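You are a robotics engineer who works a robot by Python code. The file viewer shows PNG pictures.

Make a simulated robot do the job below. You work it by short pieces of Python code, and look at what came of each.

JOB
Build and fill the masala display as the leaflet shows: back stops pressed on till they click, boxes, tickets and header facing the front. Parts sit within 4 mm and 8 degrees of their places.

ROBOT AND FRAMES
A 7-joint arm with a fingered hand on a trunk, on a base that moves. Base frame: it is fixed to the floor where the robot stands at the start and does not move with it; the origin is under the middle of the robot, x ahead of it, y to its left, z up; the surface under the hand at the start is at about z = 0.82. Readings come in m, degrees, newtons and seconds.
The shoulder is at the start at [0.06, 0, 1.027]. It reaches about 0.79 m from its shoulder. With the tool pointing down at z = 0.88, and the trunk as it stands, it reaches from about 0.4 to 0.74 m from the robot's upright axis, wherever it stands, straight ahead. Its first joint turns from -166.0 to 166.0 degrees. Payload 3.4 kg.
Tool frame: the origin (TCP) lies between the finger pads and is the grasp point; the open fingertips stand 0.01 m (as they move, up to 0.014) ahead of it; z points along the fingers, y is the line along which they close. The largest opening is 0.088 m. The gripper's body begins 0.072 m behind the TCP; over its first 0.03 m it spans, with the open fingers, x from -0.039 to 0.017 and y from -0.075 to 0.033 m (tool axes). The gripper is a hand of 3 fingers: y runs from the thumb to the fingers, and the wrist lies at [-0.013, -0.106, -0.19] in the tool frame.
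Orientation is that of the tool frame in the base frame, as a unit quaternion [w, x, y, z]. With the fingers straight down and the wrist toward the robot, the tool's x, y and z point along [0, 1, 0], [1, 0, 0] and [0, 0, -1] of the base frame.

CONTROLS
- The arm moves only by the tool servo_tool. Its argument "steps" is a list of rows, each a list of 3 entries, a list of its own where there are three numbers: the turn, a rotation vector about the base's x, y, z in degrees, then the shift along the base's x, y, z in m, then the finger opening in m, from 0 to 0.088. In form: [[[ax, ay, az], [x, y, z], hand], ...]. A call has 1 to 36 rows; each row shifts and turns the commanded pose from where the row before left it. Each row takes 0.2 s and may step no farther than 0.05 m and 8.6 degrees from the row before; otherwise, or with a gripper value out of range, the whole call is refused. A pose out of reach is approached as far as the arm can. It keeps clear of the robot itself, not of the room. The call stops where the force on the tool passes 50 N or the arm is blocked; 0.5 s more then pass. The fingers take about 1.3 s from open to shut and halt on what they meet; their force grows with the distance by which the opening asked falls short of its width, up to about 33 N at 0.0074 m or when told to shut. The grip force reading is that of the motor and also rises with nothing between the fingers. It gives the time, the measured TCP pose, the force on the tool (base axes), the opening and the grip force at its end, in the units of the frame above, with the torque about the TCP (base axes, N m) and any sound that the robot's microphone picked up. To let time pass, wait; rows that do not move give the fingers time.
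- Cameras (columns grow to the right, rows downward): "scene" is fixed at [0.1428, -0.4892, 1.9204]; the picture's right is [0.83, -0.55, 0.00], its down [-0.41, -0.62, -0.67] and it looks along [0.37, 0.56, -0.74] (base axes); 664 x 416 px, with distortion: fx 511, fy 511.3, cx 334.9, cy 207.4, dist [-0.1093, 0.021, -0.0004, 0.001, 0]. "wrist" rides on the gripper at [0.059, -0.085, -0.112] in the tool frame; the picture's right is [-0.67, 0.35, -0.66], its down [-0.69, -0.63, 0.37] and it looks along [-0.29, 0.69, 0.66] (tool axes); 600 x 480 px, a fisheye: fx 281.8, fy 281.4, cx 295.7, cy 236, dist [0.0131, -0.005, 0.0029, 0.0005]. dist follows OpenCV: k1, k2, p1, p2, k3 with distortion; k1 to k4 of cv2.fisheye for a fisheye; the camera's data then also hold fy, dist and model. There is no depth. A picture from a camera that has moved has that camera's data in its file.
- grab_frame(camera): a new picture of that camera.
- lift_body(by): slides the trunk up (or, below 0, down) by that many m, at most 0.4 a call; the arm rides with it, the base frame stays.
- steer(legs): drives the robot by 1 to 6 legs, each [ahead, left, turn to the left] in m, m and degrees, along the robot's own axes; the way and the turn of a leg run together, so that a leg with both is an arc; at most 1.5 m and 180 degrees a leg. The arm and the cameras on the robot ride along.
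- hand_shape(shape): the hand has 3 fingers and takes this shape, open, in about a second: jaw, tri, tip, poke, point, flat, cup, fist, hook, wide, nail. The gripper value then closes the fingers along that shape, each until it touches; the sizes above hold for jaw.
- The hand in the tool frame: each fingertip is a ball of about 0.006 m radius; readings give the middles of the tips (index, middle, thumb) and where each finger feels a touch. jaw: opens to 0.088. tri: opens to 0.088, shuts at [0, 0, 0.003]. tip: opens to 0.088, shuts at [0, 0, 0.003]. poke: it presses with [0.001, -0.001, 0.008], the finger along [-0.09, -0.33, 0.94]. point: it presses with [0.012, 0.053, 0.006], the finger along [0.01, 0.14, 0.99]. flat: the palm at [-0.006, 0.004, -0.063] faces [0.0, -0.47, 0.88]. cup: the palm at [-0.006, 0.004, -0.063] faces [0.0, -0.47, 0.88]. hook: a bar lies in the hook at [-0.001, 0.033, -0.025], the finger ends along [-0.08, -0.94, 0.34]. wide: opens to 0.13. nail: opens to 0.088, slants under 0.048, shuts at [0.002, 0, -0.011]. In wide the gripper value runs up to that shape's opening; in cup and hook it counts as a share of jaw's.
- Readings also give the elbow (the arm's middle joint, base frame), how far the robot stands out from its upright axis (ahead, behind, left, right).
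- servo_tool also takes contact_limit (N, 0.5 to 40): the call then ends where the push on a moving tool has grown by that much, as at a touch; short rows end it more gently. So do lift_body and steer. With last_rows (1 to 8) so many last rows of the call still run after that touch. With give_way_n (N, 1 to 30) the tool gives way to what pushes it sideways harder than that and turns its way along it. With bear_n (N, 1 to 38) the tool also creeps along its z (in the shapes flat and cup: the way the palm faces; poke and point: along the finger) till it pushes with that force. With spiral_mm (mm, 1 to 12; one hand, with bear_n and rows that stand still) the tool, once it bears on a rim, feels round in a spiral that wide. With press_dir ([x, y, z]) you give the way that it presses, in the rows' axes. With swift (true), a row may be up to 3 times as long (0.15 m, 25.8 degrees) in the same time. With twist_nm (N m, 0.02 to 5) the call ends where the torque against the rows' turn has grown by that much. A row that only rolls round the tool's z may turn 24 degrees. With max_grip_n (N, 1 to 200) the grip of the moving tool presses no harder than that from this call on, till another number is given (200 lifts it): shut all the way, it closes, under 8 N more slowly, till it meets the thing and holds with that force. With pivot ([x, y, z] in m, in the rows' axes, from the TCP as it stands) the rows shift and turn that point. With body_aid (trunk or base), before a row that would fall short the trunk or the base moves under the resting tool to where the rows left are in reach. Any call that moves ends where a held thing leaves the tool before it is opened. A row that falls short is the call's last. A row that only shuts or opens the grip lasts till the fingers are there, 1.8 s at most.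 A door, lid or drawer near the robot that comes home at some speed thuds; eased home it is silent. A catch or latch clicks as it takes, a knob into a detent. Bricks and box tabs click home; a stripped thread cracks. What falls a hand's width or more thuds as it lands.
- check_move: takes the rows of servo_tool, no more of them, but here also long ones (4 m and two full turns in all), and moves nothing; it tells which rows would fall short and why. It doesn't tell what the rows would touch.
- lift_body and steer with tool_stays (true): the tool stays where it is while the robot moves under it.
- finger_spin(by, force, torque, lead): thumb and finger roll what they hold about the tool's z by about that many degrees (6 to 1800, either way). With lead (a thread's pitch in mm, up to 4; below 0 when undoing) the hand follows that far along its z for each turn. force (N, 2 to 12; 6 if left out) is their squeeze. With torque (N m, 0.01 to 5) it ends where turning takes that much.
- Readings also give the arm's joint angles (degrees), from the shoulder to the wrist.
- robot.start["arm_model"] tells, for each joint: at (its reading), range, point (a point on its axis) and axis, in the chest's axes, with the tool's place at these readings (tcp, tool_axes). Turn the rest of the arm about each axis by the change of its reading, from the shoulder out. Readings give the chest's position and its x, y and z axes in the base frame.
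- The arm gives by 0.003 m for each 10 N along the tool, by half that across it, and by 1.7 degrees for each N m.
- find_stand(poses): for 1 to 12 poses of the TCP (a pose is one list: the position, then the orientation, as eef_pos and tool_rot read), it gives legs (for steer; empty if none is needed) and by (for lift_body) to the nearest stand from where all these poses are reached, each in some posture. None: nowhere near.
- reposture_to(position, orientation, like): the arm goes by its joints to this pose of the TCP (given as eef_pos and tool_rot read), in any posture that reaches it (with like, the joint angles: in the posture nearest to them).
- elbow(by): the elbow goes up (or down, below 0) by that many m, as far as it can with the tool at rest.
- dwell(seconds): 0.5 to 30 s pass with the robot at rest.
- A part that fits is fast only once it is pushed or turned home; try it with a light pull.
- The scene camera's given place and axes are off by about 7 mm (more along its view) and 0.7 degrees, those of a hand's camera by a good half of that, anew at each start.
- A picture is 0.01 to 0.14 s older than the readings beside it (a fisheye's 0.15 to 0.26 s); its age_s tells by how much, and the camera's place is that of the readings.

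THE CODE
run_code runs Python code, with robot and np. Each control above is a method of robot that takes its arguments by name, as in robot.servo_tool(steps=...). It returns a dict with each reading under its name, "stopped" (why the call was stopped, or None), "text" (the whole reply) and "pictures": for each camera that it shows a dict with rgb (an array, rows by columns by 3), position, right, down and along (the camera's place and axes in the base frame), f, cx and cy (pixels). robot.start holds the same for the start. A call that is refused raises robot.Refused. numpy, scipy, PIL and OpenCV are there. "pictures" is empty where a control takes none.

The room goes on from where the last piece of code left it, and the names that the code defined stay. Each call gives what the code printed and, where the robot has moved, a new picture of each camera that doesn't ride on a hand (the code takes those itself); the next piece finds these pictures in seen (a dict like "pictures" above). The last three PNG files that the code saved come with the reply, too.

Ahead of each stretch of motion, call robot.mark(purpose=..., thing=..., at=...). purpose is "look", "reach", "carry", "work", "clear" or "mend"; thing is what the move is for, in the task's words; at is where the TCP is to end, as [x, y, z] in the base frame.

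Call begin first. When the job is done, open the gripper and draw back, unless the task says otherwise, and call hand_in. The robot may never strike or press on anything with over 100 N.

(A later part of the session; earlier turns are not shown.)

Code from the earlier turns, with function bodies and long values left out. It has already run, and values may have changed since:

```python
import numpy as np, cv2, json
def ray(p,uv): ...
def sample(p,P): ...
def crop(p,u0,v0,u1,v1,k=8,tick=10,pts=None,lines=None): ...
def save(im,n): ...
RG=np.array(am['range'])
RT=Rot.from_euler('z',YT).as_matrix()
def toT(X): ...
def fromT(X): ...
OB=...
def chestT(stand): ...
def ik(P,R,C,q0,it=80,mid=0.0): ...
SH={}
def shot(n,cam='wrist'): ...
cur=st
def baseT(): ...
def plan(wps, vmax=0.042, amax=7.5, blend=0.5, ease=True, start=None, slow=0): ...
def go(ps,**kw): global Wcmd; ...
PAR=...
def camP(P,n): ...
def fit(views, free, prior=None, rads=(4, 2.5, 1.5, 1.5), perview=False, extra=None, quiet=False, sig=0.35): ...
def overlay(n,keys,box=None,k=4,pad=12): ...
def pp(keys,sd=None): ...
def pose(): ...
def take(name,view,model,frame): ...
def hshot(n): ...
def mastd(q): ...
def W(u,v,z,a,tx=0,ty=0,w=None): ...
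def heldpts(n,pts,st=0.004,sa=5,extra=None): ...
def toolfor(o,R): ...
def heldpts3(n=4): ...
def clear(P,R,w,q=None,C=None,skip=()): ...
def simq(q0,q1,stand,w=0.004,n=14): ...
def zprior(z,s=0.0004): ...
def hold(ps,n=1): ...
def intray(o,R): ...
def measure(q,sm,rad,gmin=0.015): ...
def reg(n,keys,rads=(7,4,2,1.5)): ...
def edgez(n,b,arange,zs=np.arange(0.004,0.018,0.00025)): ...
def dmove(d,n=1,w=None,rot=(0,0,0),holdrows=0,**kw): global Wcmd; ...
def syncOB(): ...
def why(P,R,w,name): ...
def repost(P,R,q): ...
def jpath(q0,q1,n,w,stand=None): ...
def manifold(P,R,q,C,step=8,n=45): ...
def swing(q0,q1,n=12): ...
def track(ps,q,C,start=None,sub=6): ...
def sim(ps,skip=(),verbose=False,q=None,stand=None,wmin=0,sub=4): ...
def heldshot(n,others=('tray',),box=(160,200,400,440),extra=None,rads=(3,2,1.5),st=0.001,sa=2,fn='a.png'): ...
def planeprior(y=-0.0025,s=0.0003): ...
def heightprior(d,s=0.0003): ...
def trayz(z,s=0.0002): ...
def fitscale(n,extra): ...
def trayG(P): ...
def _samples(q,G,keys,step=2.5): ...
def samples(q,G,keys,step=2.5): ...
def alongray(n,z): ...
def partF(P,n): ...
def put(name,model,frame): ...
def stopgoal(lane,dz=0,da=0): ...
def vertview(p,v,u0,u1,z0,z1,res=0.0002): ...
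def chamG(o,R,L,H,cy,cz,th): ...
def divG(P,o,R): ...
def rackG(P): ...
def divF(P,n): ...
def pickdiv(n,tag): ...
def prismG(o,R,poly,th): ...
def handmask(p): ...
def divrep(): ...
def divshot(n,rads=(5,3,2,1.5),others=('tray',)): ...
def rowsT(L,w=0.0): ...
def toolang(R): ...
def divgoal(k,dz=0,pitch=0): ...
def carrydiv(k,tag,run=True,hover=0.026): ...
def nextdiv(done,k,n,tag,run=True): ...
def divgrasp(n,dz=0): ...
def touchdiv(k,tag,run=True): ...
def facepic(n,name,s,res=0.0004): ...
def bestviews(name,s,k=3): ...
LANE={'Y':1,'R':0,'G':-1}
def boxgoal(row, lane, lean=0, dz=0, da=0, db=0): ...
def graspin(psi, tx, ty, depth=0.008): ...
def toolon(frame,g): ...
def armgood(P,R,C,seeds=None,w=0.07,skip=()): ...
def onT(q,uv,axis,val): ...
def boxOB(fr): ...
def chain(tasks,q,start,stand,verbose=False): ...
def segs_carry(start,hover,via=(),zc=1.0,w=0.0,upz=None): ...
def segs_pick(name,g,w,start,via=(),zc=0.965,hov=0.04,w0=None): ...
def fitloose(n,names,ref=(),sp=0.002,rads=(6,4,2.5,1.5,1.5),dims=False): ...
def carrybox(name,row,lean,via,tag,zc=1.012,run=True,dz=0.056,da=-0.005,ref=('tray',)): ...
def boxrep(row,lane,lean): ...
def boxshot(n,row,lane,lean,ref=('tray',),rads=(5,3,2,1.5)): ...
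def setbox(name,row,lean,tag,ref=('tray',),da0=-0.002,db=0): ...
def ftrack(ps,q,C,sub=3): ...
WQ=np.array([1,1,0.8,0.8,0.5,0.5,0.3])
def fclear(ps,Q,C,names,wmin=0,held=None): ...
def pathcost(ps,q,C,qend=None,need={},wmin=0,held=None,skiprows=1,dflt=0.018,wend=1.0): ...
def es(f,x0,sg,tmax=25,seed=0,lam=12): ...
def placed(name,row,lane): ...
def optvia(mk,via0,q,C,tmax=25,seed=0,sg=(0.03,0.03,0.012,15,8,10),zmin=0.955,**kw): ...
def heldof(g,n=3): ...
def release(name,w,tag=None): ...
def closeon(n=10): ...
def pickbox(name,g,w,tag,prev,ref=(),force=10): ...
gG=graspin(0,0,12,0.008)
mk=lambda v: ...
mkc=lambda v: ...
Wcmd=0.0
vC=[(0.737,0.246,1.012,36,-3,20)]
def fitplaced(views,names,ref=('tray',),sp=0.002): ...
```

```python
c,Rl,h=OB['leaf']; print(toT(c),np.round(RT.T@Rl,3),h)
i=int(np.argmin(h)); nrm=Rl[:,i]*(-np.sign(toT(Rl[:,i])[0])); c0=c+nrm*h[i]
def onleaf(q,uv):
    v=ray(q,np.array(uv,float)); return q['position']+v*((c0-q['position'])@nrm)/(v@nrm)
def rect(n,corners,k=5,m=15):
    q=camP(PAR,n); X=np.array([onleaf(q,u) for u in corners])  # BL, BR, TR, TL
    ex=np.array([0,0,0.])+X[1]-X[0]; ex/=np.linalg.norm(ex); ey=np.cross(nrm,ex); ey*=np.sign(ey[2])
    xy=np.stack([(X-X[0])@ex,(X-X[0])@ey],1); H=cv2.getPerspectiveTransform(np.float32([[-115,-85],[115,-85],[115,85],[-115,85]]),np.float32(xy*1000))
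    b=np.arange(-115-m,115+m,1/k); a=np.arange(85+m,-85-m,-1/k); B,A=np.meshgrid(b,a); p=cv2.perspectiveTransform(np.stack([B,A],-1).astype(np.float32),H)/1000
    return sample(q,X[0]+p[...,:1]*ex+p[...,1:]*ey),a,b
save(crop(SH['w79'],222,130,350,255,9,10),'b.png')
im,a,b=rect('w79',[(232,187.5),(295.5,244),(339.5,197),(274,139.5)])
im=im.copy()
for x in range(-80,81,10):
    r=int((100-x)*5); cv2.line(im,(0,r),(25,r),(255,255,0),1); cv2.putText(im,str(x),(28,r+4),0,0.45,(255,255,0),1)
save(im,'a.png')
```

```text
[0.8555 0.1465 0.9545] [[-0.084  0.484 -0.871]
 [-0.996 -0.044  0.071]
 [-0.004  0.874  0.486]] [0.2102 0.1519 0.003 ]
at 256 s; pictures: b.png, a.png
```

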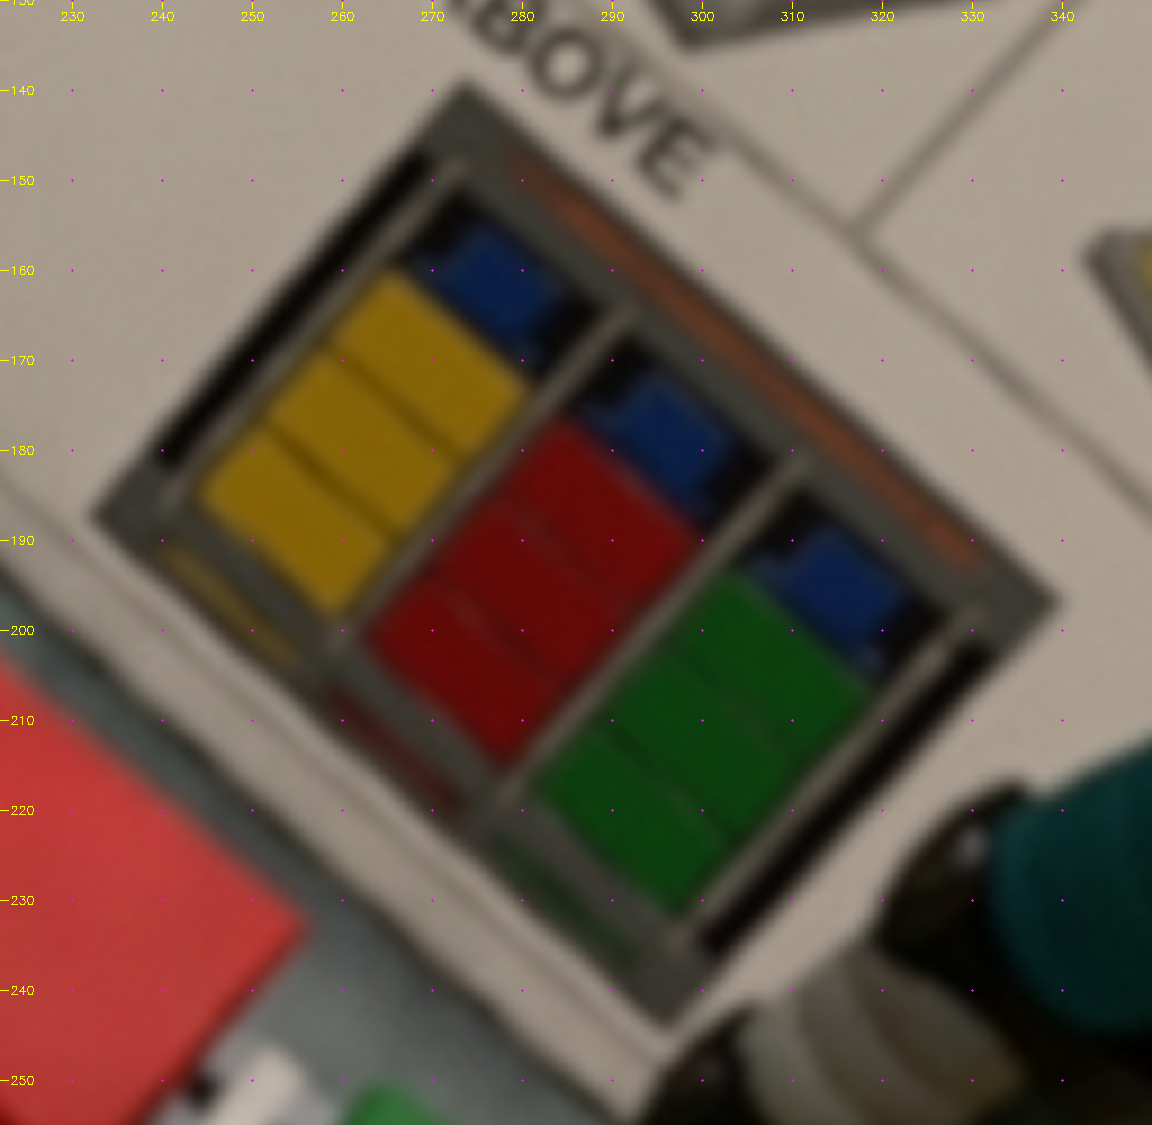

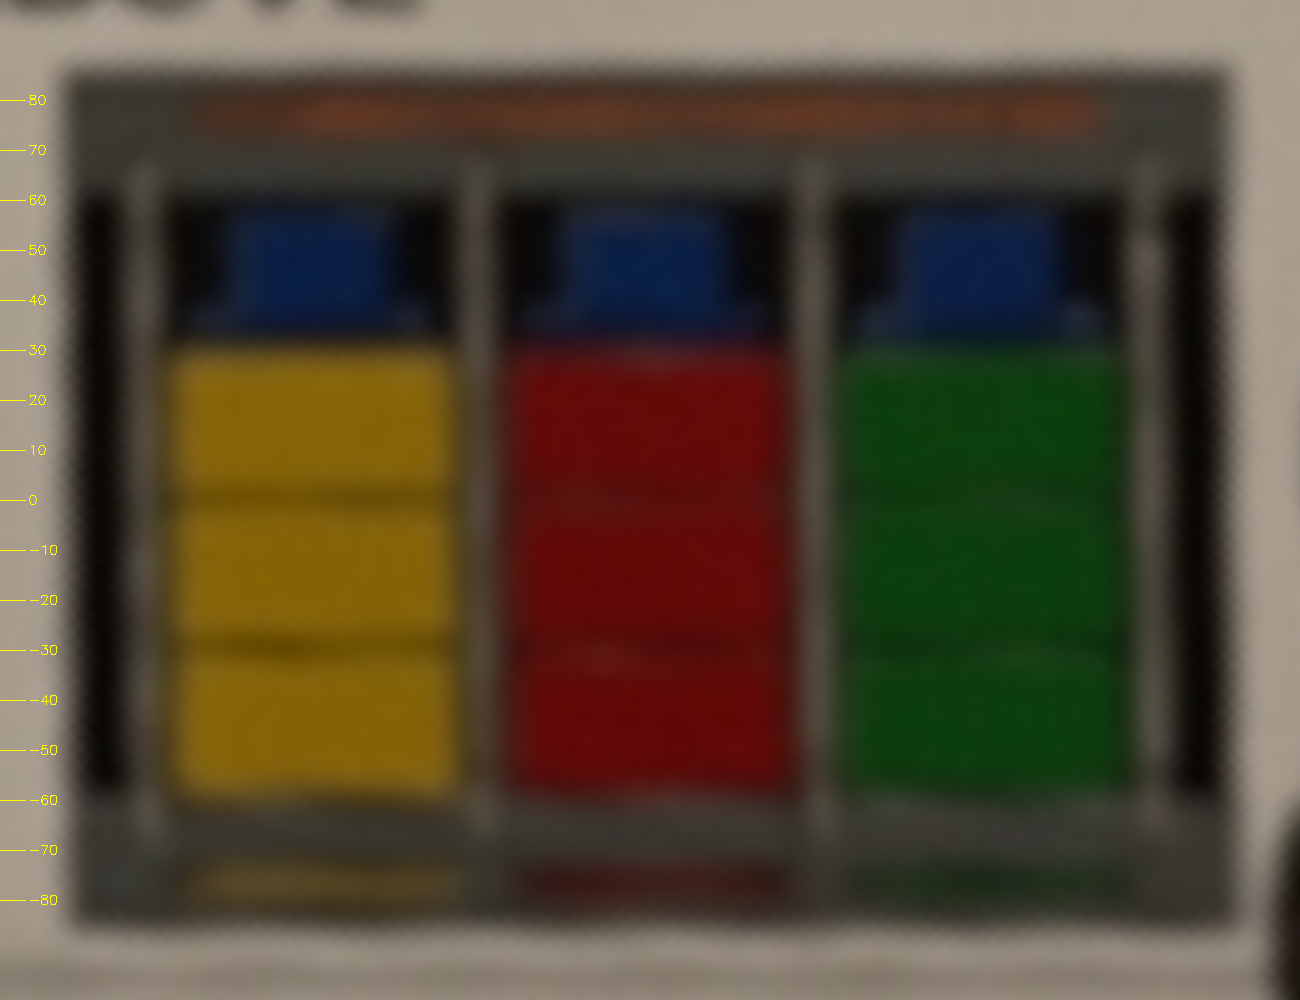

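```python
ROWA=[0.0161,-0.0140,-0.0427]
placed('G2',0,-1); PAR['G2px']=0.017; PAR['G2pZa']=np.radians(2); OB['G2p']=boxOB(partF(PAR,'G2p'))
C=chestT(baseT()); P0,R0=pose(); q0=np.array(cur['joint angles'])
def gside(psi,ty=0,tx=0,depth=0.013,front=0.0015):
    g=graspin(psi,tx,ty,depth); return g[0]-np.array([front,0,0]),g[1]
def cycle(name,g,row,lean,start,q0,viaP,viaC,pre=[],w0=None,stand=None,skipP=(),tmax=12,zc=0.965,czc=1.015,leafP=0.024,leafC=0.02,qend=None):
    global Wcmd
    C=chestT(stand or baseT()); lane=LANE[name[0]]; side=abs(g[1][1,1])>0.7; wb=0.0553 if side else 0.0275; w=wb+0.018; sv=Wcmd; Wcmd=w0 or Wcmd
    try:
        mk=lambda v: pre+segs_pick(name,g,w,start,v,zc=zc,hov=0.042,w0=w0)[0]
        need={k:None for k in skipP}; need.update({k:0.004 for k in OB if k[-1]=='p' and k not in skipP}); need.update(p1=0.0,p2=0.0,p3=0.0,leaf=leafP)
        vP,f1=optvia(mk,viaP,q0,C,need=need,tmax=tmax,zmin=zc-0.005)
        p1=mk(vP); p2=segs_pick(name,g,w,start,vP,zc=zc,hov=0.042)[1]; q=sim(p1,skip=skipP,q=q0,stand=stand); qg=sim(p2,q=q,stand=stand)
        hv=toolon(boxgoal(row,lane,lean,dz=0.056,da=-0.005),g); pl=toolon(boxgoal(row,lane,lean),g); dn=[(a,b,wb) for a,b,c in plan([(pl[0],pl[1],wb)],vmax=0.015,start=hv)]
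        Wcmd=wb; mkc=lambda v: segs_carry(p2[-1][:2],hv,v,czc,w=wb)+dn
        need={k:None for k in ('tray','table','railF','railB','d1','d2','d3','d4','p1','p2','p3',name)}; need.update({k:-0.003 for k in OB if k[-1]=='p'}); need['leaf']=leafC
        vC,f2=optvia(mkc,viaC,qg,C,need=need,held=heldof(g),zmin=czc-0.004,tmax=tmax,qend=qend)
        q=sim(mkc(vC),q=qg,skip=(name,),stand=stand)
    finally: Wcmd=sv
    print('TOTAL',round(f1+f2)); return dict(vP=vP,vC=vC,p1=p1,p2=p2,q=q,pl=pl,g=g,w=w)
ease=[(P0+fromT([0.002,0,0.003]),R0,0.033),(P0+fromT([0.006,0,0.006]),R0,0.033),(P0+fromT([0.007,0,0.016]),R0,0.033)]
cA=cycle('G1',gside(-90),1,0,ease[-1][:2],q0,[(0.68,0.25,0.965,-10,0,10)],[(0.66,0.25,1.015,-55,0,0)],pre=ease,w0=0.036,skipP=('G2p',))
cB=cycle('G1',gside(90,-8),1,0,ease[-1][:2],q0,[(0.66,0.25,0.965,80,0,10)],[(0.62,0.25,1.015,125,0,0)],pre=ease,w0=0.036,skipP=('G2p',))
```

```text
es 108 289 -> 242 s 0.4
[(0.704, 0.276, 0.965, -13.569, -0.562, 0.914)]
sim rows 20 err 0.0025 q [-56.   5.   9. 142. 123. -47. -48.] mast 0.102 lim j4 1 dq 12 min|q6| 0 min|q2| 1 clear [(0.007, 'p1'), (0.023, 'R2p'), (0.026, 'G1'), (0.031, 'p2')]
sim rows 6 err 0.0001 q [-57.  15.   8. 142. 114. -43. -36.] mast 0.102 lim j4 5 dq 2 min|q6| 43 min|q2| 7 clear [(0.004, 'G1'), (0.065, 'table'), (0.081, 'R1'), (0.09, 'Y1')]
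es 96 208 -> 208 s 0.27
[(0.664, 0.253, 1.015, -55.0, -0.848, 0.0)]
sim rows 26 err 0.0002 q [-13.  21. -38. 135. 121. -25. -58.] mast 0.1 lim j4 5 dq 10 min|q6| 25 min|q2| 1 clear [(0.007, 'G2p'), (0.009, 'R2p'), (0.028, 'd1'), (0.04, 'p1')]
TOTAL 449
es 96 181 -> 175 s 0.54
[(0.658, 0.253, 0.979, 75.596, 13.473, 8.467)]
sim rows 27 err 0.0001 q [ -33.   19.   -7.  123.   37.   67. -159.] mast 0.114 lim j7 13 dq 4 min|q6| 61 min|q2| 14 clear [(0.007, 'p1'), (0.023, 'R2p'), (0.025, 'G1'), (0.031, 'p2')]
sim rows 6 err 0.0 q [ -32.   26.   -6.  122.   39.   61. -164.] mast 0.114 lim j7 8 dq 1 min|q6| 61 min|q2| 20 clear [(0.004, 'G1'), (0.064, 'table'), (0.071, 'R1'), (0.085, 'Y1')]
es 96 291 -> 289 s 0.54
[(0.64, 0.233, 1.016, 122.405, 0.227, 2.889)]
sim rows 26 err 0.0002 q [  31.   39.  -26.  101.   43.   79. -171.] mast 0.114 lim j7 1 dq 6 min|q6| 62 min|q2| 8 clear [(0.005, 'R2p'), (0.006, 'G2p'), (0.028, 'd1'), (0.038, 'p2')]
TOTAL 464
at 256 s; pictures: none, as the robot has not moved
```

```python
cA=cycle('G1',gside(-90,-13),1,0,ease[-1][:2],q0,[(0.70,0.27,0.965,-13,0,0)],[(0.66,0.25,1.015,-55,0,-10)],pre=ease,w0=0.036,skipP=('G2p',))
cC=cycle('G1',graspin(0,3,20,0.009),1,10,ease[-1][:2],q0,[(0.68,0.25,0.965,40,0,25)],[(0.66,0.25,1.015,35,0,25)],pre=ease,w0=0.036,skipP=('G2p',))
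```

```text
es 96 246 -> 205 s 0.54
[(0.762, 0.279, 0.963, -9.771, 1.624, 3.708)]
sim rows 22 err 0.0003 q [-59.  13.   7. 132. 132. -58. -62.] mast 0.101 lim j4 8 dq 9 min|q6| 0 min|q2| 1 clear [(0.007, 'p1'), (0.023, 'R2p'), (0.025, 'G1'), (0.031, 'p2')]
sim rows 6 err 0.0 q [-60.  21.   6. 132. 127. -53. -54.] mast 0.101 lim j4 15 dq 1 min|q6| 53 min|q2| 14 clear [(0.003, 'G1'), (0.063, 'table'), (0.074, 'Y1'), (0.083, 'R1')]
es 96 186 -> 185 s 0.38
[(0.66, 0.256, 1.011, -58.656, -2.803, -11.679)]
sim rows 26 err 0.0002 q [-11.  27. -34. 125. 138. -37. -79.] mast 0.101 lim j4 15 dq 6 min|q6| 37 min|q2| 0 clear [(0.005, 'G2p'), (0.007, 'R2p'), (0.027, 'd1'), (0.045, 'p1')]
TOTAL 391
es 120 163 -> 159 s 0.22
[(0.68, 0.244, 0.963, 30.765, 3.14, 22.751)]
sim rows 19 err 0.0002 q [ -31.    8.  -15.  144.   76.   46. -109.] mast 0.114 lim j4 3 dq 4 min|q6| 46 min|q2| 3 clear [(0.007, 'p1'), (0.023, 'R2p'), (0.029, 'G1'), (0.031, 'p2')]
sim rows 6 err 0.0001 q [ -30.   18.  -14.  143.   87.   46. -122.] mast 0.114 lim j4 3 dq 2 min|q6| 45 min|q2| 9 clear [(0.007, 'G1'), (0.049, 'Y1'), (0.068, 'table')]
es 96 230 -> 228 s 0.54
[(0.641, 0.253, 1.012, 28.806, 5.302, 34.191)]
sim rows 26 err 0.0002 q [  27.   39.  -44.  126.   91.   78. -127.] mast 0.114 lim j4 3 dq 11 min|q6| 45 min|q2| 1 clear [(0.002, 'G2p'), (0.027, 'R2p'), (0.035, 'p1'), (0.061, 'Y1')]
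TOTAL 387
at 256 s; pictures: none, as the robot has not moved
```

```python
sG1=OB.pop('G1'); OB['G1p']=boxOB(boxgoal(1,-1))
try:
    for c_,w0 in ((cA,0.068),(cC,0.033)):
        print('=====')
        d_=cycle('Y1',gside(90,0),1,0,c_['pl'],c_['q'],[(0.72,0.28,0.965,-30 if c_ is cA else 10,0,10)],[(0.70,0.33,1.015,60,0,0)],w0=w0,skipP=('G1p',),tmax=14)
finally:
    OB['G1']=sG1; OB.pop('G1p')
```

```text
=====
es 132 168 -> 144 s 0.45
[(0.71, 0.27, 0.961, -38.195, -4.078, -6.731)]
sim rows 20 err 0.0002 q [-57.  14.   0. 129. 102. -20. -75.] mast 0.106 lim j4 12 dq 8 min|q6| 20 min|q2| 4 clear [(0.009, 'R2p'), (0.011, 'G2p'), (0.025, 'Y1'), (0.036, 'Y2p')]
sim rows 6 err 0.0001 q [-59.  22.  -2. 129.  80. -19. -52.] mast 0.104 lim j4 17 dq 4 min|q6| 19 min|q2| 15 clear [(0.003, 'Y1'), (0.065, 'table'), (0.09, 'shelf')]
es 108 2297 -> 463 s 0.4
[(0.631, 0.393, 1.006, 40.47, 9.439, -10.307)]
sim rows 25 err 0.2193 q [-107.  -32. -138.  121.   12.   56. -131.] mast 0.104 lim j2 1 dq 118 min|q6| 9 min|q2| 2 clear [(0.006, 'Y2p'), (0.015, 'R2p'), (0.029, 'd4'), (0.04, 'p3')]
TOTAL 607
=====
es 132 277 -> 202 s 0.45
[(0.756, 0.294, 0.969, 16.263, 3.368, 16.4)]
sim rows 21 err 0.0005 q [-60.  14.  -2. 129. 103. -19. -76.] mast 0.104 lim j4 8 dq 7 min|q6| 1 min|q2| 3 clear [(0.009, 'G2p'), (0.025, 'Y1'), (0.031, 'R2p'), (0.034, 'Y2p')]
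sim rows 6 err 0.0001 q [-62.  22.  -4. 129.  80. -18. -51.] mast 0.102 lim j4 17 dq 4 min|q6| 18 min|q2| 15 clear [(0.003, 'Y1'), (0.065, 'table'), (0.09, 'shelf')]
es 108 2314 -> 484 s 0.57
[(0.636, 0.41, 1.005, 53.054, 9.439, -12.091)]
sim rows 25 err 0.2193 q [-107.  -32. -138.  121.   12.   56. -131.] mast 0.102 lim j2 1 dq 118 min|q6| 3 min|q2| 2 clear [(0.006, 'Y2p'), (0.015, 'R2p'), (0.029, 'd4'), (0.04, 'p3')]
TOTAL 687
at 256 s; pictures: none, as the robot has not moved
```

```python
release('G2',0.033); print(cur['fingertips'])
robot.mark(purpose='reach',thing='green box',at=list(cA['p2'][-1][0]))
go(hold(cA['p1']))
shot('w80'); shot('s80','scene'); fitloose('w80',['G1','Y1'])
save(overlay('w80',['G1','Y1','R1'],(40,60,460,480),3),'a.png')
save(overlay('s80',['Y2p','R2p','G2p','tray'],(255,180,380,280),9),'b.png')
```

```text
t 256.7 stop None T [0.6388 0.011  0.9135] F [-0.6, 0.7, -0.7] M [-0.01, 0.06, -0.02] w 0.0314 g 0.1 q [17.9, 32.8, -42.9, 124.6, 89.4, 61.8, -123.0]
    mean force: [0.1, 0.04, 0.02] | joints allow a turn about the tool's z of: [60.0, -170.0]
[[0.0048, 0.0222, 0.0044], [-0.0093, 0.0232, 0.0037], [0.0006, -0.0229, 0.0032]]
t 262.2 stop None T [0.5541 0.4398 0.9365] F [0.1, 0.3, -0.2] M [-0.01, 0.04, -0.01] w 0.0755 g 0.0 q [-50.4, 13.2, 15.2, 132.2, 129.2, -58.5, -61.0]
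    joints allow a turn about the tool's z of: [280.0, -50.0]
   off aim mm [-1.5  1.5  0.2] deg [-0.04 -0.33  0.18]
[('w80', 376, 0.23)]
G1u=555.50(0.48)  G1v=436.84(0.50)  G1a=68.55(0.25)  Y1u=600.40(0.53)  Y1v=546.77(0.48)  Y1a=-66.05(0.19)
w80_0=-0.21  w80_1=0.04  w80_2=-0.01  w80_3=0.03  w80_4=0.04  w80_5=-0.77
at 262 s; pictures: scene, a.png, b.png
```

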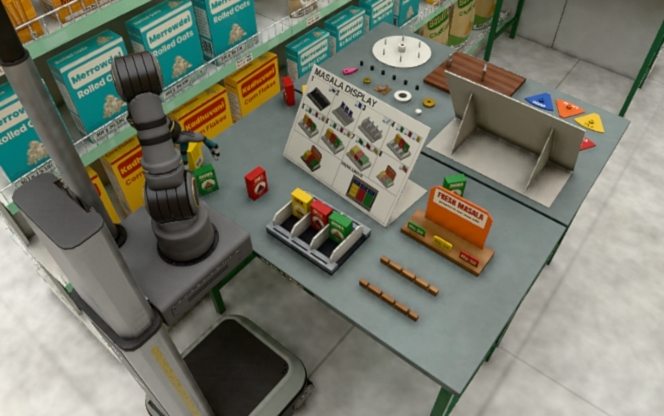

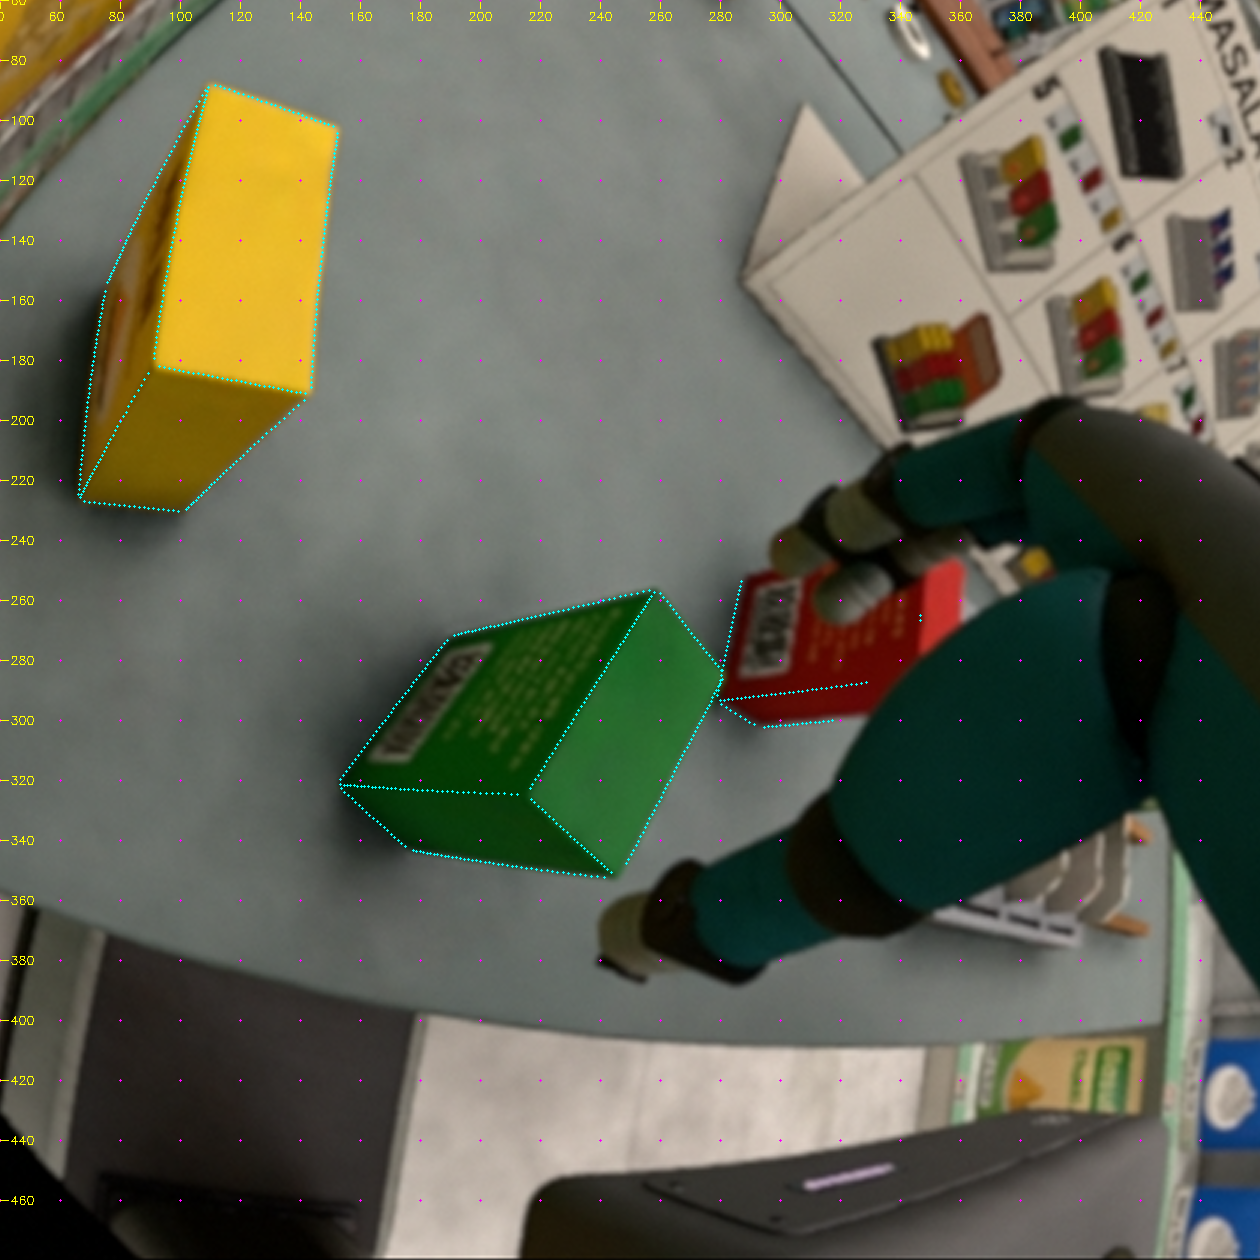

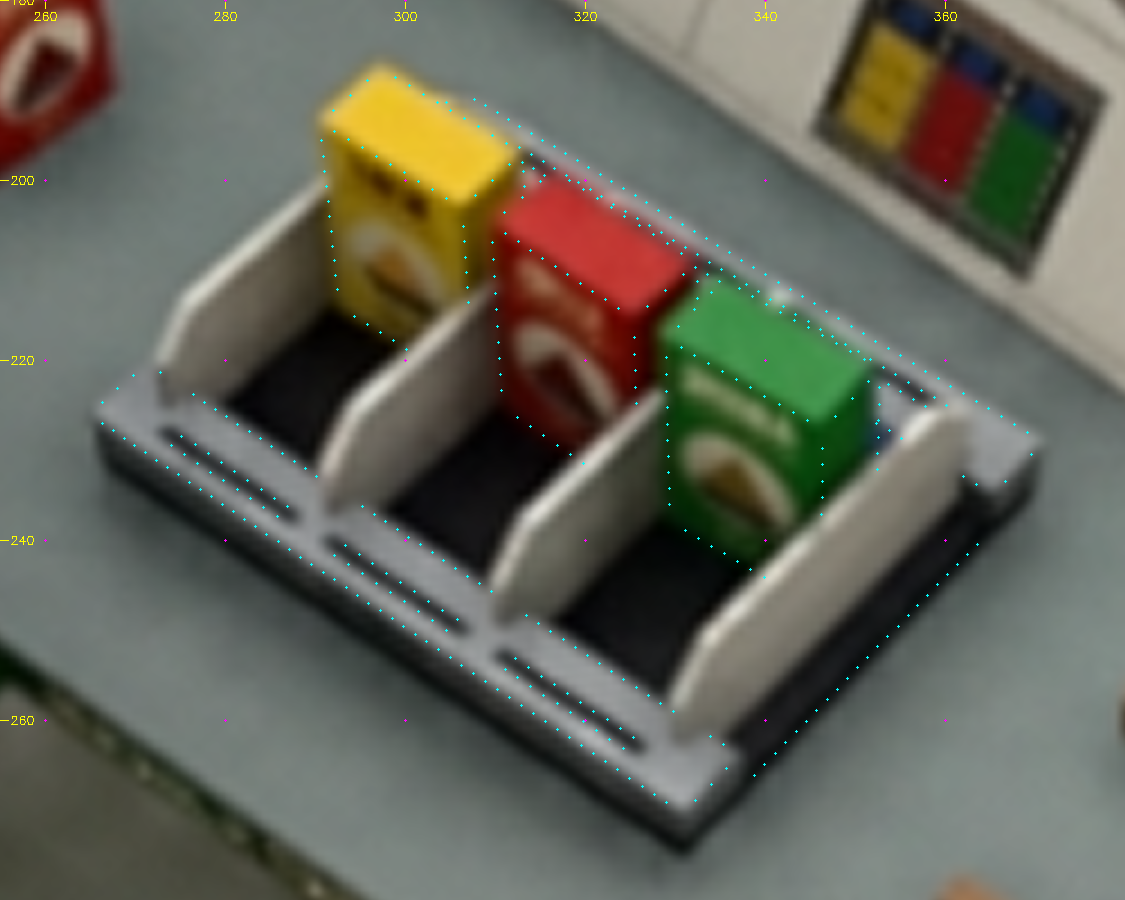

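```python
print(pickbox('G1',gside(-90,-13,front=0.001),0.074,'w81','w80',ref=['Y1']))
ps=carrybox('G1',1,0,cA['vC'],'w82',zc=1.015,run=False)
```

```text
sim rows 6 err 0.0 q [-52.  22.  14. 132. 124. -55. -53.] mast 0.107 lim j4 15 dq 2 min|q6| 55 min|q2| 15 clear [(0.003, 'G1'), (0.063, 'table'), (0.073, 'Y1'), (0.082, 'R1')]
t 264.3 stop None T [0.5564 0.4381 0.8921] F [0.0, 0.0, 0.7] M [-0.01, -0.02, -0.02] w 0.0764 g 0.0 q [-51.0, 21.8, 13.7, 131.9, 123.0, -54.0, -52.6]
    joints allow a turn about the tool's z of: [280.0, -40.0]
   off aim mm [-0.2  0.1 -2.2] deg [ 0.12  0.08 -0.31]
[('w81a', 399, 0.22)]
w81a_0=-0.17  w81a_1=0.02  w81a_2=-0.00  w81a_3=0.73  w81a_4=-1.81  w81a_5=1.35
TCP off plan in box frame [-0.4 -1.3  0.5]
t 266.1 stop None T [0.5566 0.4382 0.8927] F [0.4, 0.0, -0.2] M [0.0, -0.02, 0.0] w 0.0565 g 10.2 q [-51.0, 21.6, 13.7, 132.1, 123.1, -54.0, -52.5]
    mean force: [0.09, 0.2, -0.02] | touch: [[0.0047, 0.0238, 0.0033], -, [0.0003, -0.0312, 0.0027]] | joints allow a turn about the tool's z of: [280.0, -40.0]
t 266.8 stop None T [0.5566 0.4382 0.8926] F [0.4, 0.0, -0.2] M [0.03, 0.0, -0.03] w 0.0504 g 9.7 q [-51.0, 21.7, 13.7, 132.1, 123.1, -54.0, -52.5]
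    mean force: [0.07, 0.41, 0.13] | touch: [[0.0058, 0.0251, 0.003], [-0.0086, 0.0253, 0.0026], [-0.0005, -0.0311, 0.0027]] | joints allow a turn about the tool's z of: [280.0, -40.0]
[[0.0048, 0.0276, 0.0026], [-0.0092, 0.0292, 0.003], [0.0005, -0.0342, 0.0033]]
[('w81b', 273, 0.22)]
w81b_0=-0.13  w81b_1=-0.01  w81b_2=-0.05  w81b_3=1.32  w81b_4=-0.49  w81b_5=0.35
[('w81b', 149, 0.24)]
Hx=15.91(0.11)  Hy=-2.67(0.16)  Hz=71.16(0.27)  Hxa=0.19(0.30)  Hya=-0.41(0.13)  Hza=-0.22(0.28)
held origin T [0.5545 0.4374 0.8209] rot(T) [68.33 -0.41  0.2 ]
TCP in held frame [ 1.  -2.5 72.9]
True
sim rows 19 err 0.0002 q [ -4.  15. -27. 126. 134. -48. -83.] mast 0.104 lim j4 15 dq 10 min|q6| 48 min|q2| 0 clear [(0.008, 'H-G2p'), (0.014, 'H-R2p'), (0.021, 'H-d1'), (0.022, 'H-Y2p')]
sim rows 6 err 0.0001 q [ -3.  26. -27. 125. 133. -39. -75.] mast 0.114 lim j4 21 dq 3 min|q6| 39 min|q2| 16 clear [(0.001, 'H-tray'), (0.002, 'H-d1'), (0.003, 'H-G2p'), (0.003, 'H-d2')]
at 267 s; pictures: scene, a.png
```

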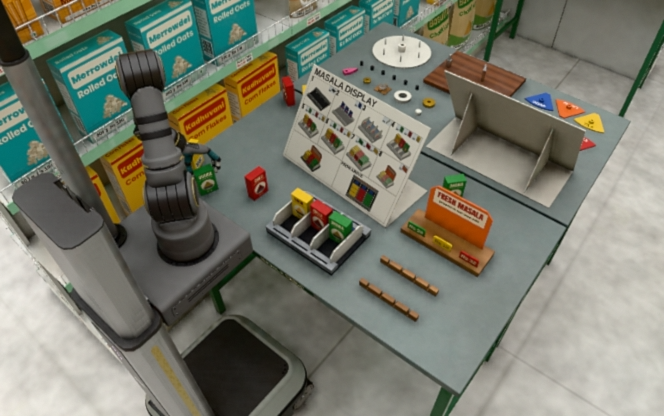

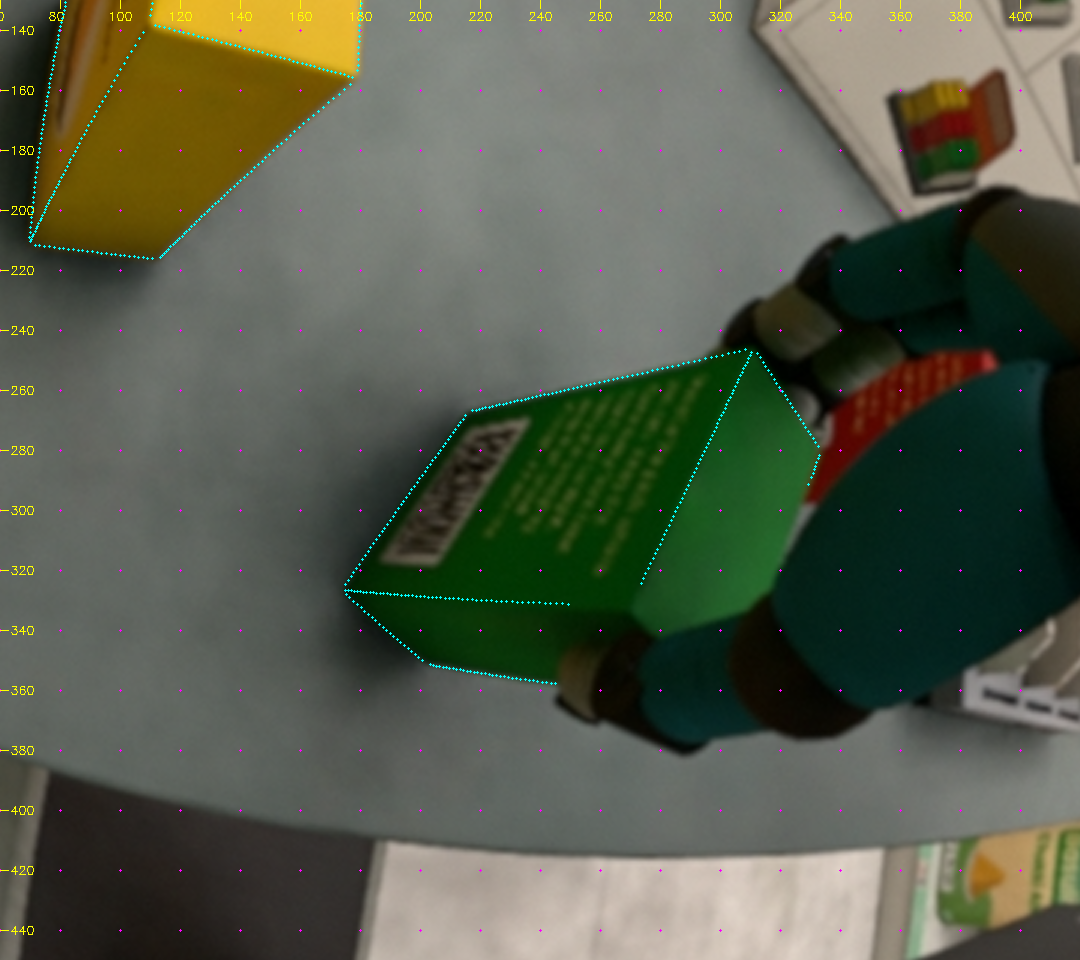

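```python
e=carrybox('G1',1,0,cA['vC'],'w82',zc=1.015,ref=('tray','R2p','Y2p')); print(cur['fingertips'])
```

```text
sim rows 19 err 0.0002 q [ -4.  15. -27. 126. 134. -48. -83.] mast 0.104 lim j4 15 dq 10 min|q6| 48 min|q2| 0 clear [(0.008, 'H-G2p'), (0.014, 'H-R2p'), (0.021, 'H-d1'), (0.022, 'H-Y2p')]
sim rows 6 err 0.0001 q [ -3.  26. -27. 125. 133. -39. -75.] mast 0.114 lim j4 21 dq 3 min|q6| 39 min|q2| 16 clear [(0.001, 'H-tray'), (0.002, 'H-d1'), (0.003, 'H-G2p'), (0.003, 'H-d2')]
t 271.2 stop None T [0.6119 0.0099 0.9605] F [-0.1, -0.1, -1.0] M [-0.04, 0.0, 0.01] w 0.0513 g 9.8 q [-5.5, 15.1, -29.0, 124.9, 134.9, -47.5, -83.9]
    mean force: [0.18, -0.34, -0.39] | touch: [[0.0056, 0.0244, 0.0028], [-0.0086, 0.0251, 0.0031], [0.0009, -0.0305, 0.0032]] | joints allow a turn about the tool's z of: [290.0, -40.0]
   off aim mm [-0.2  2.   0.2] deg [ 0.09 -0.1   0.01]
[('w82', 689, 0.2)]
w82_0=-0.22  w82_1=0.32  w82_2=-0.09  w82_3=0.36  w82_4=-0.06  w82_5=-0.07
[('w82', 147, 0.31)]
Hx=14.91(0.22)  Hy=-2.73(0.22)  Hz=71.65(0.29)  Hxa=-0.27(0.22)  Hya=0.56(0.18)  Hza=0.25(0.22)
held origin T [0.6101 0.0121 0.8881] rot(T) [ 0.43  1.14 -0.4 ]
off goal mm [-6.   1.7 56.8] top [-4.3  2.3 56.7] ypr [ 0.42  1.14 -0.4 ]
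[[0.0048, 0.0276, 0.0026], [-0.0092, 0.0292, 0.003], [0.0005, -0.0342, 0.0033]]
at 271 s; pictures: scene, a.png
```

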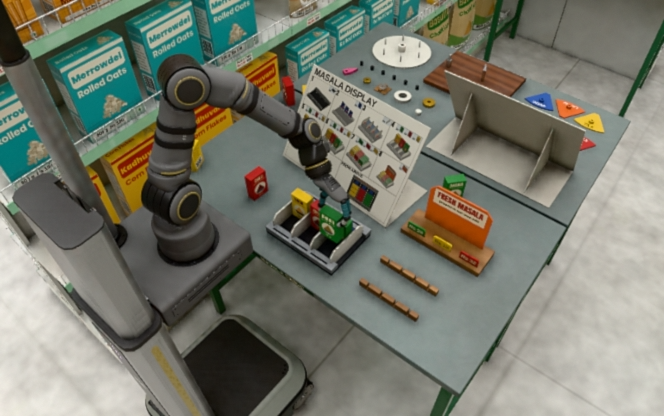

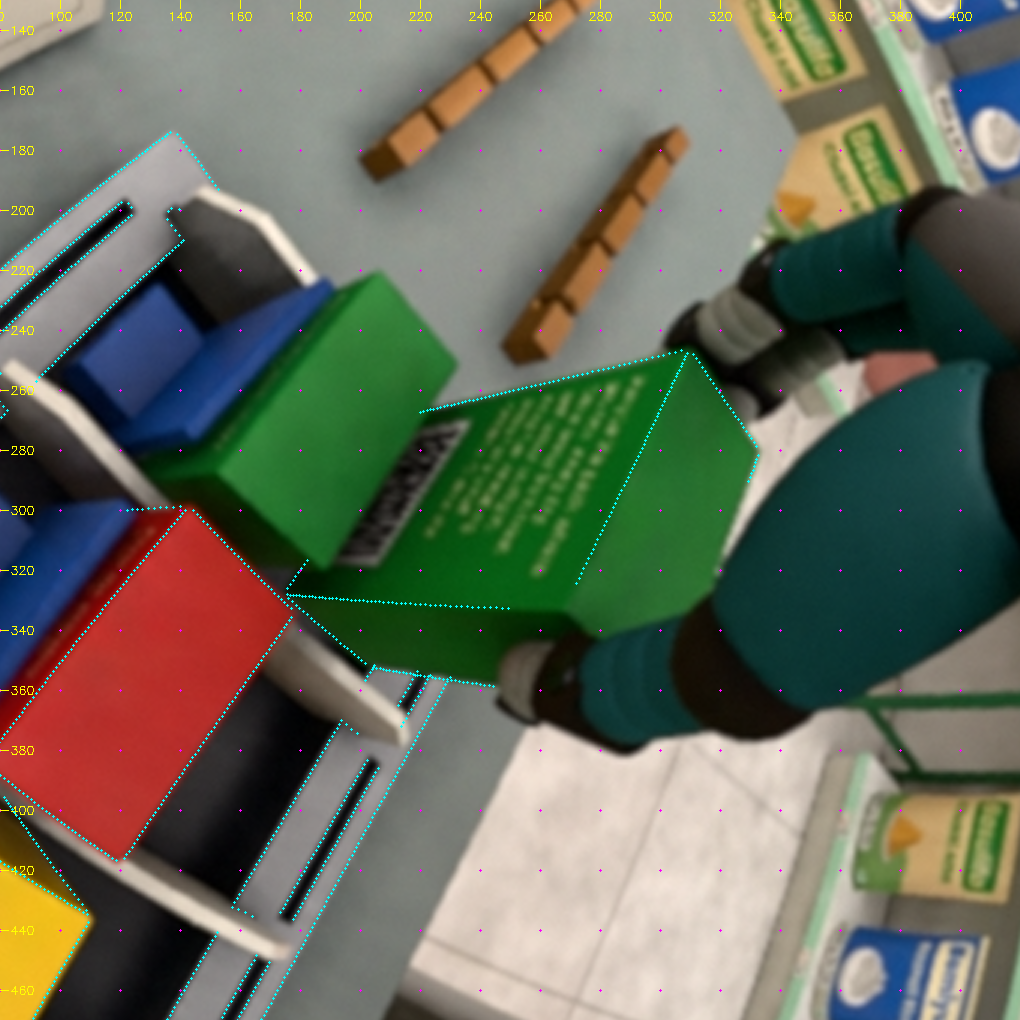

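```python
fitplaced(['w82'],['G2p'])
e=setbox('G1',1,0,'w83',ref=('tray','R2p','Y2p','G2p'),db=-0.0006)
```

```text
[('w82', 588, 0.18)]
G2px=16.78(0.06)  G2py=-63.93(0.09)  G2pZa=2.04(0.19)
sim rows 11 err 0.0 q [ -5.  25. -29. 125. 134. -38. -77.] mast 0.114 lim j4 22 dq 1 min|q6| 38 min|q2| 15 clear [(0.002, 'H-G2p'), (0.002, 'H-d1'), (0.004, 'H-d2'), (0.004, 'H-tray')]
t 274.6 stop stopped in row 15: the force on the tool changed by as much as was asked; the commanded pose now lies on the row's line, as far along as the tool got T [0.6161 0.0069 0.9042] F [-0.5, 0.0, 0.3] M [0.03, 0.02, -0.02] w 0.0513 g 10.2 q [-3.5, 25.8, -27.7, 124.6, 133.9, -37.9, -77.3]
    touch: [[0.0047, 0.0237, 0.0034], [-0.0096, 0.0249, 0.0035], [-0.0007, -0.0317, 0.003]] | joints allow a turn about the tool's z of: [290.0, -50.0] | stopped in row 15: the force on the tool changed by as much as was asked; the commanded pose now lies on the row's line, as far along as the tool got
   off aim mm [-0.7  0.3  1.7] deg [ 0.29 -0.04  0.51]
[('w83', 870, 0.34)]
w83_0=-0.15  w83_1=0.22  w83_2=-0.00  w83_3=0.73  w83_4=0.17  w83_5=-0.35
[('w83', 56, 0.17)]
Hx=15.01(1.27)  Hy=-3.48(1.47)  Hz=70.53(0.88)  Hxa=-0.18(0.94)  Hya=0.57(0.69)  Hza=0.93(0.76)
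held origin T [0.6157 0.0106 0.8322] rot(T) [1.17 0.25 0.26]
off goal mm [-0.4  0.2  0.9] top [-0.  -0.2  0.8] ypr [1.15 0.25 0.26]
at 275 s; pictures: scene, a.png
```

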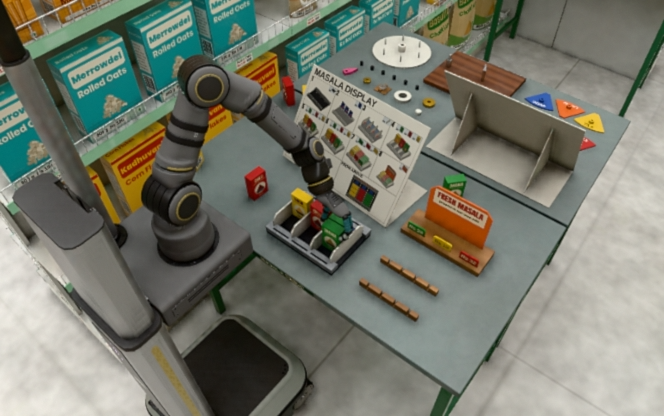

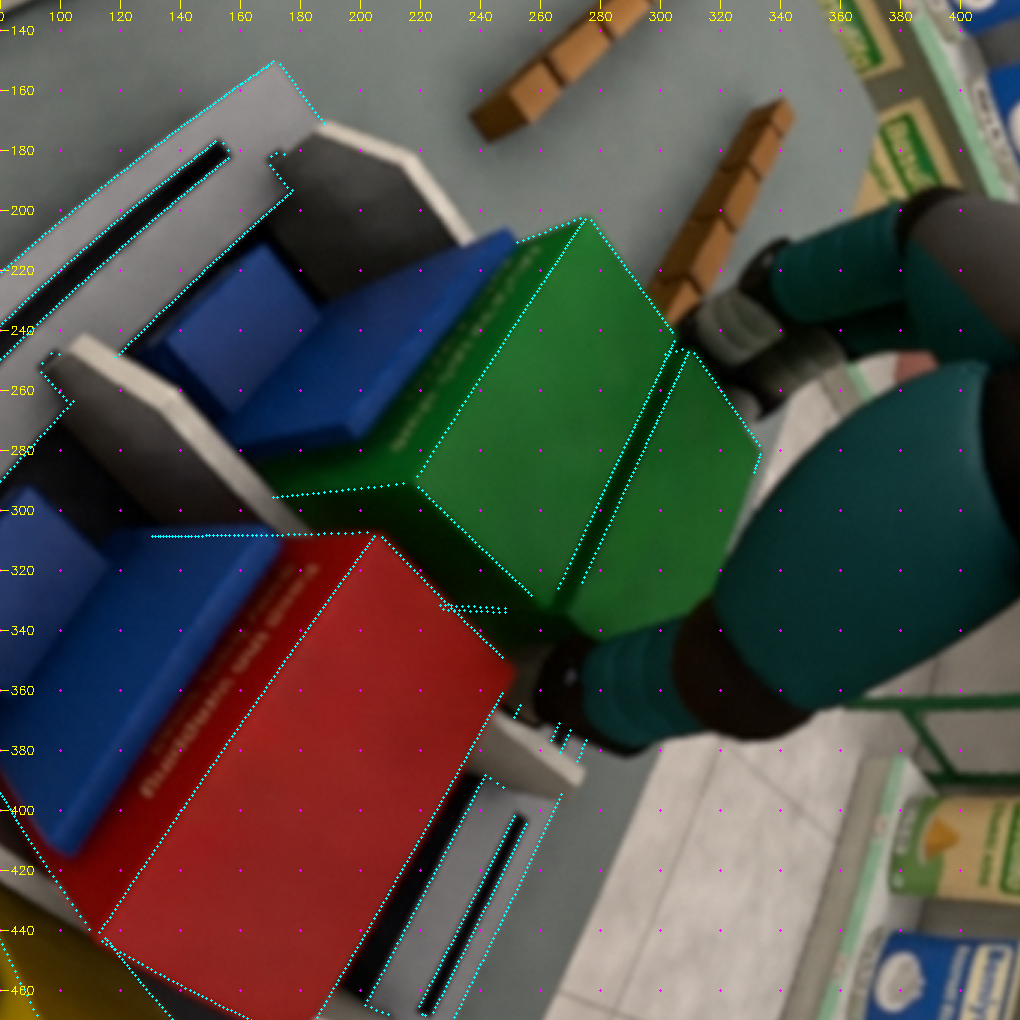

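```python
placed('G1',1,-1)
C=chestT(baseT()); P0,R0=pose(); q0=np.array(cur['joint angles'])
def bestpost(P,R,C,q0,seeds,extra=0):
    L=[]
    for s in seeds:
        q,e=ik(P,R,C,s)
        if e>5e-4: continue
        for m in manifold(P,R,q,C,step=10,n=30):
            lim=np.minimum(m-RG[:,0],RG[:,1]-m); lim[3]+=10
            L.append((np.linalg.norm((m-q0)*WQ)+3*np.maximum(25-lim,0).sum()+3000*max(0.05-mastd(m),0),m))
    L.sort(key=lambda x:x[0]); return L
for ty in (0,10):
    gY1=gside(90,ty,front=0.001+ty*0.0001)
    Wcmd=0.066
    mk=lambda v: segs_pick('Y1',gY1,0.074,(P0,R0),v,zc=0.965,hov=0.042,w0=0.066)[0]
    vP,fx=optvia(mk,[(0.71,0.27,0.962,-38,-4,-6)],q0,C,need={'G1p':None,'G2p':0.003,'R2p':0.003},tmax=8)
    p1,p2=segs_pick('Y1',gY1,0.074,(P0,R0),vP,zc=0.965,hov=0.042,w0=0.066); q=sim(p1,skip=('G1p',)); qg=sim(p2,q=q)
    Wcmd=0.0
    Pg,Rg=p2[-1][:2]; up=plan([(np.r_[Pg[:2],1.0],Rg,0.055)],start=(Pg,Rg),vmax=0.03); qu=sim(up,q=qg,skip=('Y1',))
    Ph,Rh=toolon(boxgoal(1,1,0,dz=0.105,da=-0.008),gY1)
    L=bestpost(Ph,Rh,C,qu,[(35,20,0,120,43,70,-160),(35,20,0,120,-137,-70,15),(100,80,90,120,-50,80,-75)])
    for c_,m in L[:3]: print(round(c_),np.round(m),swing(qu,m))
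```

```text
es 60 144 -> 143 s 0.47
[(0.71, 0.272, 0.958, -38.0, -4.0, -6.0)]
sim rows 20 err 0.0002 q [-49.  14.   9. 130. 100. -22. -74.] mast 0.11 lim j4 12 dq 8 min|q6| 22 min|q2| 4 clear [(0.01, 'R2p'), (0.011, 'G2p'), (0.026, 'Y1'), (0.035, 'Y2p')]
sim rows 6 err 0.0002 q [-51.  22.   7. 129.  80. -22. -53.] mast 0.109 lim j4 17 dq 4 min|q6| 22 min|q2| 16 clear [(0.004, 'Y1'), (0.065, 'table'), (0.089, 'shelf')]
sim rows 5 err 0.0002 q [ -45.    4.   13.  127.  127.  -26. -102.] mast 0.109 lim j4 17 dq 15 min|q6| 22 min|q2| 4 clear [(0.081, 'table'), (0.089, 'shelf'), (0.195, 'R1')]
94 [  -3.   11.  -41.  120.   35.   81. -144.] (array([0.6  , 0.143, 1.   ]), array([0.763, 0.55 , 1.027]), (0.08, 'Y2p'))
94 [  -8.   12.  -47.  120.   36.   81. -145.] (array([0.6  , 0.143, 1.   ]), array([0.763, 0.55 , 1.025]), (0.079, 'Y2p'))
94 [  -1.   11.  -39.  120.   35.   81. -144.] (array([0.6  , 0.143, 1.   ]), array([0.763, 0.55 , 1.028]), (0.08, 'Y2p'))
es 60 181 -> 171 s 0.65
[(0.718, 0.28, 0.958, -33.51, -0.114, 2.538)]
sim rows 21 err 0.0002 q [-46.  12.   7. 134.  75. -11. -47.] mast 0.112 lim j4 7 dq 17 min|q6| 11 min|q2| 1 clear [(0.01, 'G2p'), (0.01, 'R2p'), (0.025, 'Y1'), (0.035, 'Y2p')]
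sim rows 6 err 0.0002 q [-38.  21.  15. 133.  50. -18. -24.] mast 0.113 lim j4 13 dq 6 min|q6| 11 min|q2| 14 clear [(0.004, 'Y1'), (0.064, 'table'), (0.1, 'shelf')]
sim rows 5 err 0.0002 q [ -41.    2.   12.  132.  134.  -14. -106.] mast 0.111 lim j4 13 dq 32 min|q6| 10 min|q2| 2 clear [(0.08, 'table'), (0.104, 'shelf'), (0.175, 'R1')]
94 [  -3.   18.  -39.  113.   34.   87. -137.] (array([0.599, 0.143, 1.   ]), array([0.754, 0.55 , 1.032]), (0.078, 'Y2p'))
94 [   0.   17.  -36.  113.   33.   87. -137.] (array([0.599, 0.143, 1.   ]), array([0.754, 0.55 , 1.033]), (0.079, 'Y2p'))
94 [  -6.   19.  -43.  113.   35.   88. -138.] (array([0.599, 0.143, 1.   ]), array([0.755, 0.55 , 1.03 ]), (0.077, 'Y2p'))
at 275 s; pictures: none, as the robot has not moved
```

```python
gY1=gside(90,0,front=0.001)
release('G1',0.066); print(cur['fingertips'], cur.get('touch'))
p1,p2=segs_pick('Y1',gY1,0.074,pose(),[(0.71,0.272,0.962,-38,-4,-6)],zc=0.965,hov=0.042,w0=0.066); q=sim(p1,skip=('G1p',)); qg=sim(p2,q=q)
robot.mark(purpose='reach',thing='yellow box',at=list(p2[-1][0]))
go(hold(p1))
shot('w84'); shot('s84','scene'); fitloose('w84',['Y1'])
save(overlay('w84',['Y1'],(40,60,460,480),2),'a.png')
save(overlay('s84',['Y2p','R2p','G2p','G1p','tray'],(255,180,380,280),9),'b.png')
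```

```text
t 276.4 stop None T [0.616  0.0068 0.9042] F [0.2, -0.9, 0.4] M [0.01, 0.0, 0.01] w 0.0652 g 0.0 q [-3.5, 25.8, -27.7, 124.6, 133.9, -37.8, -77.3]
    mean force: [-0.21, 0.15, -0.14] | joints allow a turn about the tool's z of: [290.0, -50.0]
[[0.0052, 0.0391, 0.0028], [-0.01, 0.0372, 0.0029], [-0.0004, -0.0402, 0.0035]] None
sim rows 20 err 0.0002 q [-49.  14.   9. 130. 100. -22. -74.] mast 0.11 lim j4 12 dq 8 min|q6| 22 min|q2| 4 clear [(0.01, 'R2p'), (0.011, 'G2p'), (0.026, 'Y1'), (0.036, 'Y2p')]
sim rows 6 err 0.0002 q [-51.  22.   7. 129.  80. -22. -53.] mast 0.109 lim j4 17 dq 4 min|q6| 22 min|q2| 16 clear [(0.004, 'Y1'), (0.065, 'table'), (0.089, 'shelf')]
t 281.5 stop None T [0.5975 0.5494 0.9365] F [0.7, 0.1, -0.8] M [-0.02, -0.02, -0.02] w 0.0721 g 0.1 q [-48.9, 13.9, 8.9, 129.9, 100.0, -21.4, -73.9]
    joints allow a turn about the tool's z of: [320.0, -20.0]
   off aim mm [-2.1 -0.3 -0.3] deg [ 0.07  0.25 -0.11]
[('w84', 154, 0.16)]
Y1u=599.34(0.53)  Y1v=547.31(0.50)  Y1a=-65.66(0.22)
w84_0=-0.10  w84_1=0.01  w84_2=-0.00  w84_3=0.07  w84_4=-0.01  w84_5=0.05
at 282 s; pictures: scene, a.png, b.png
```

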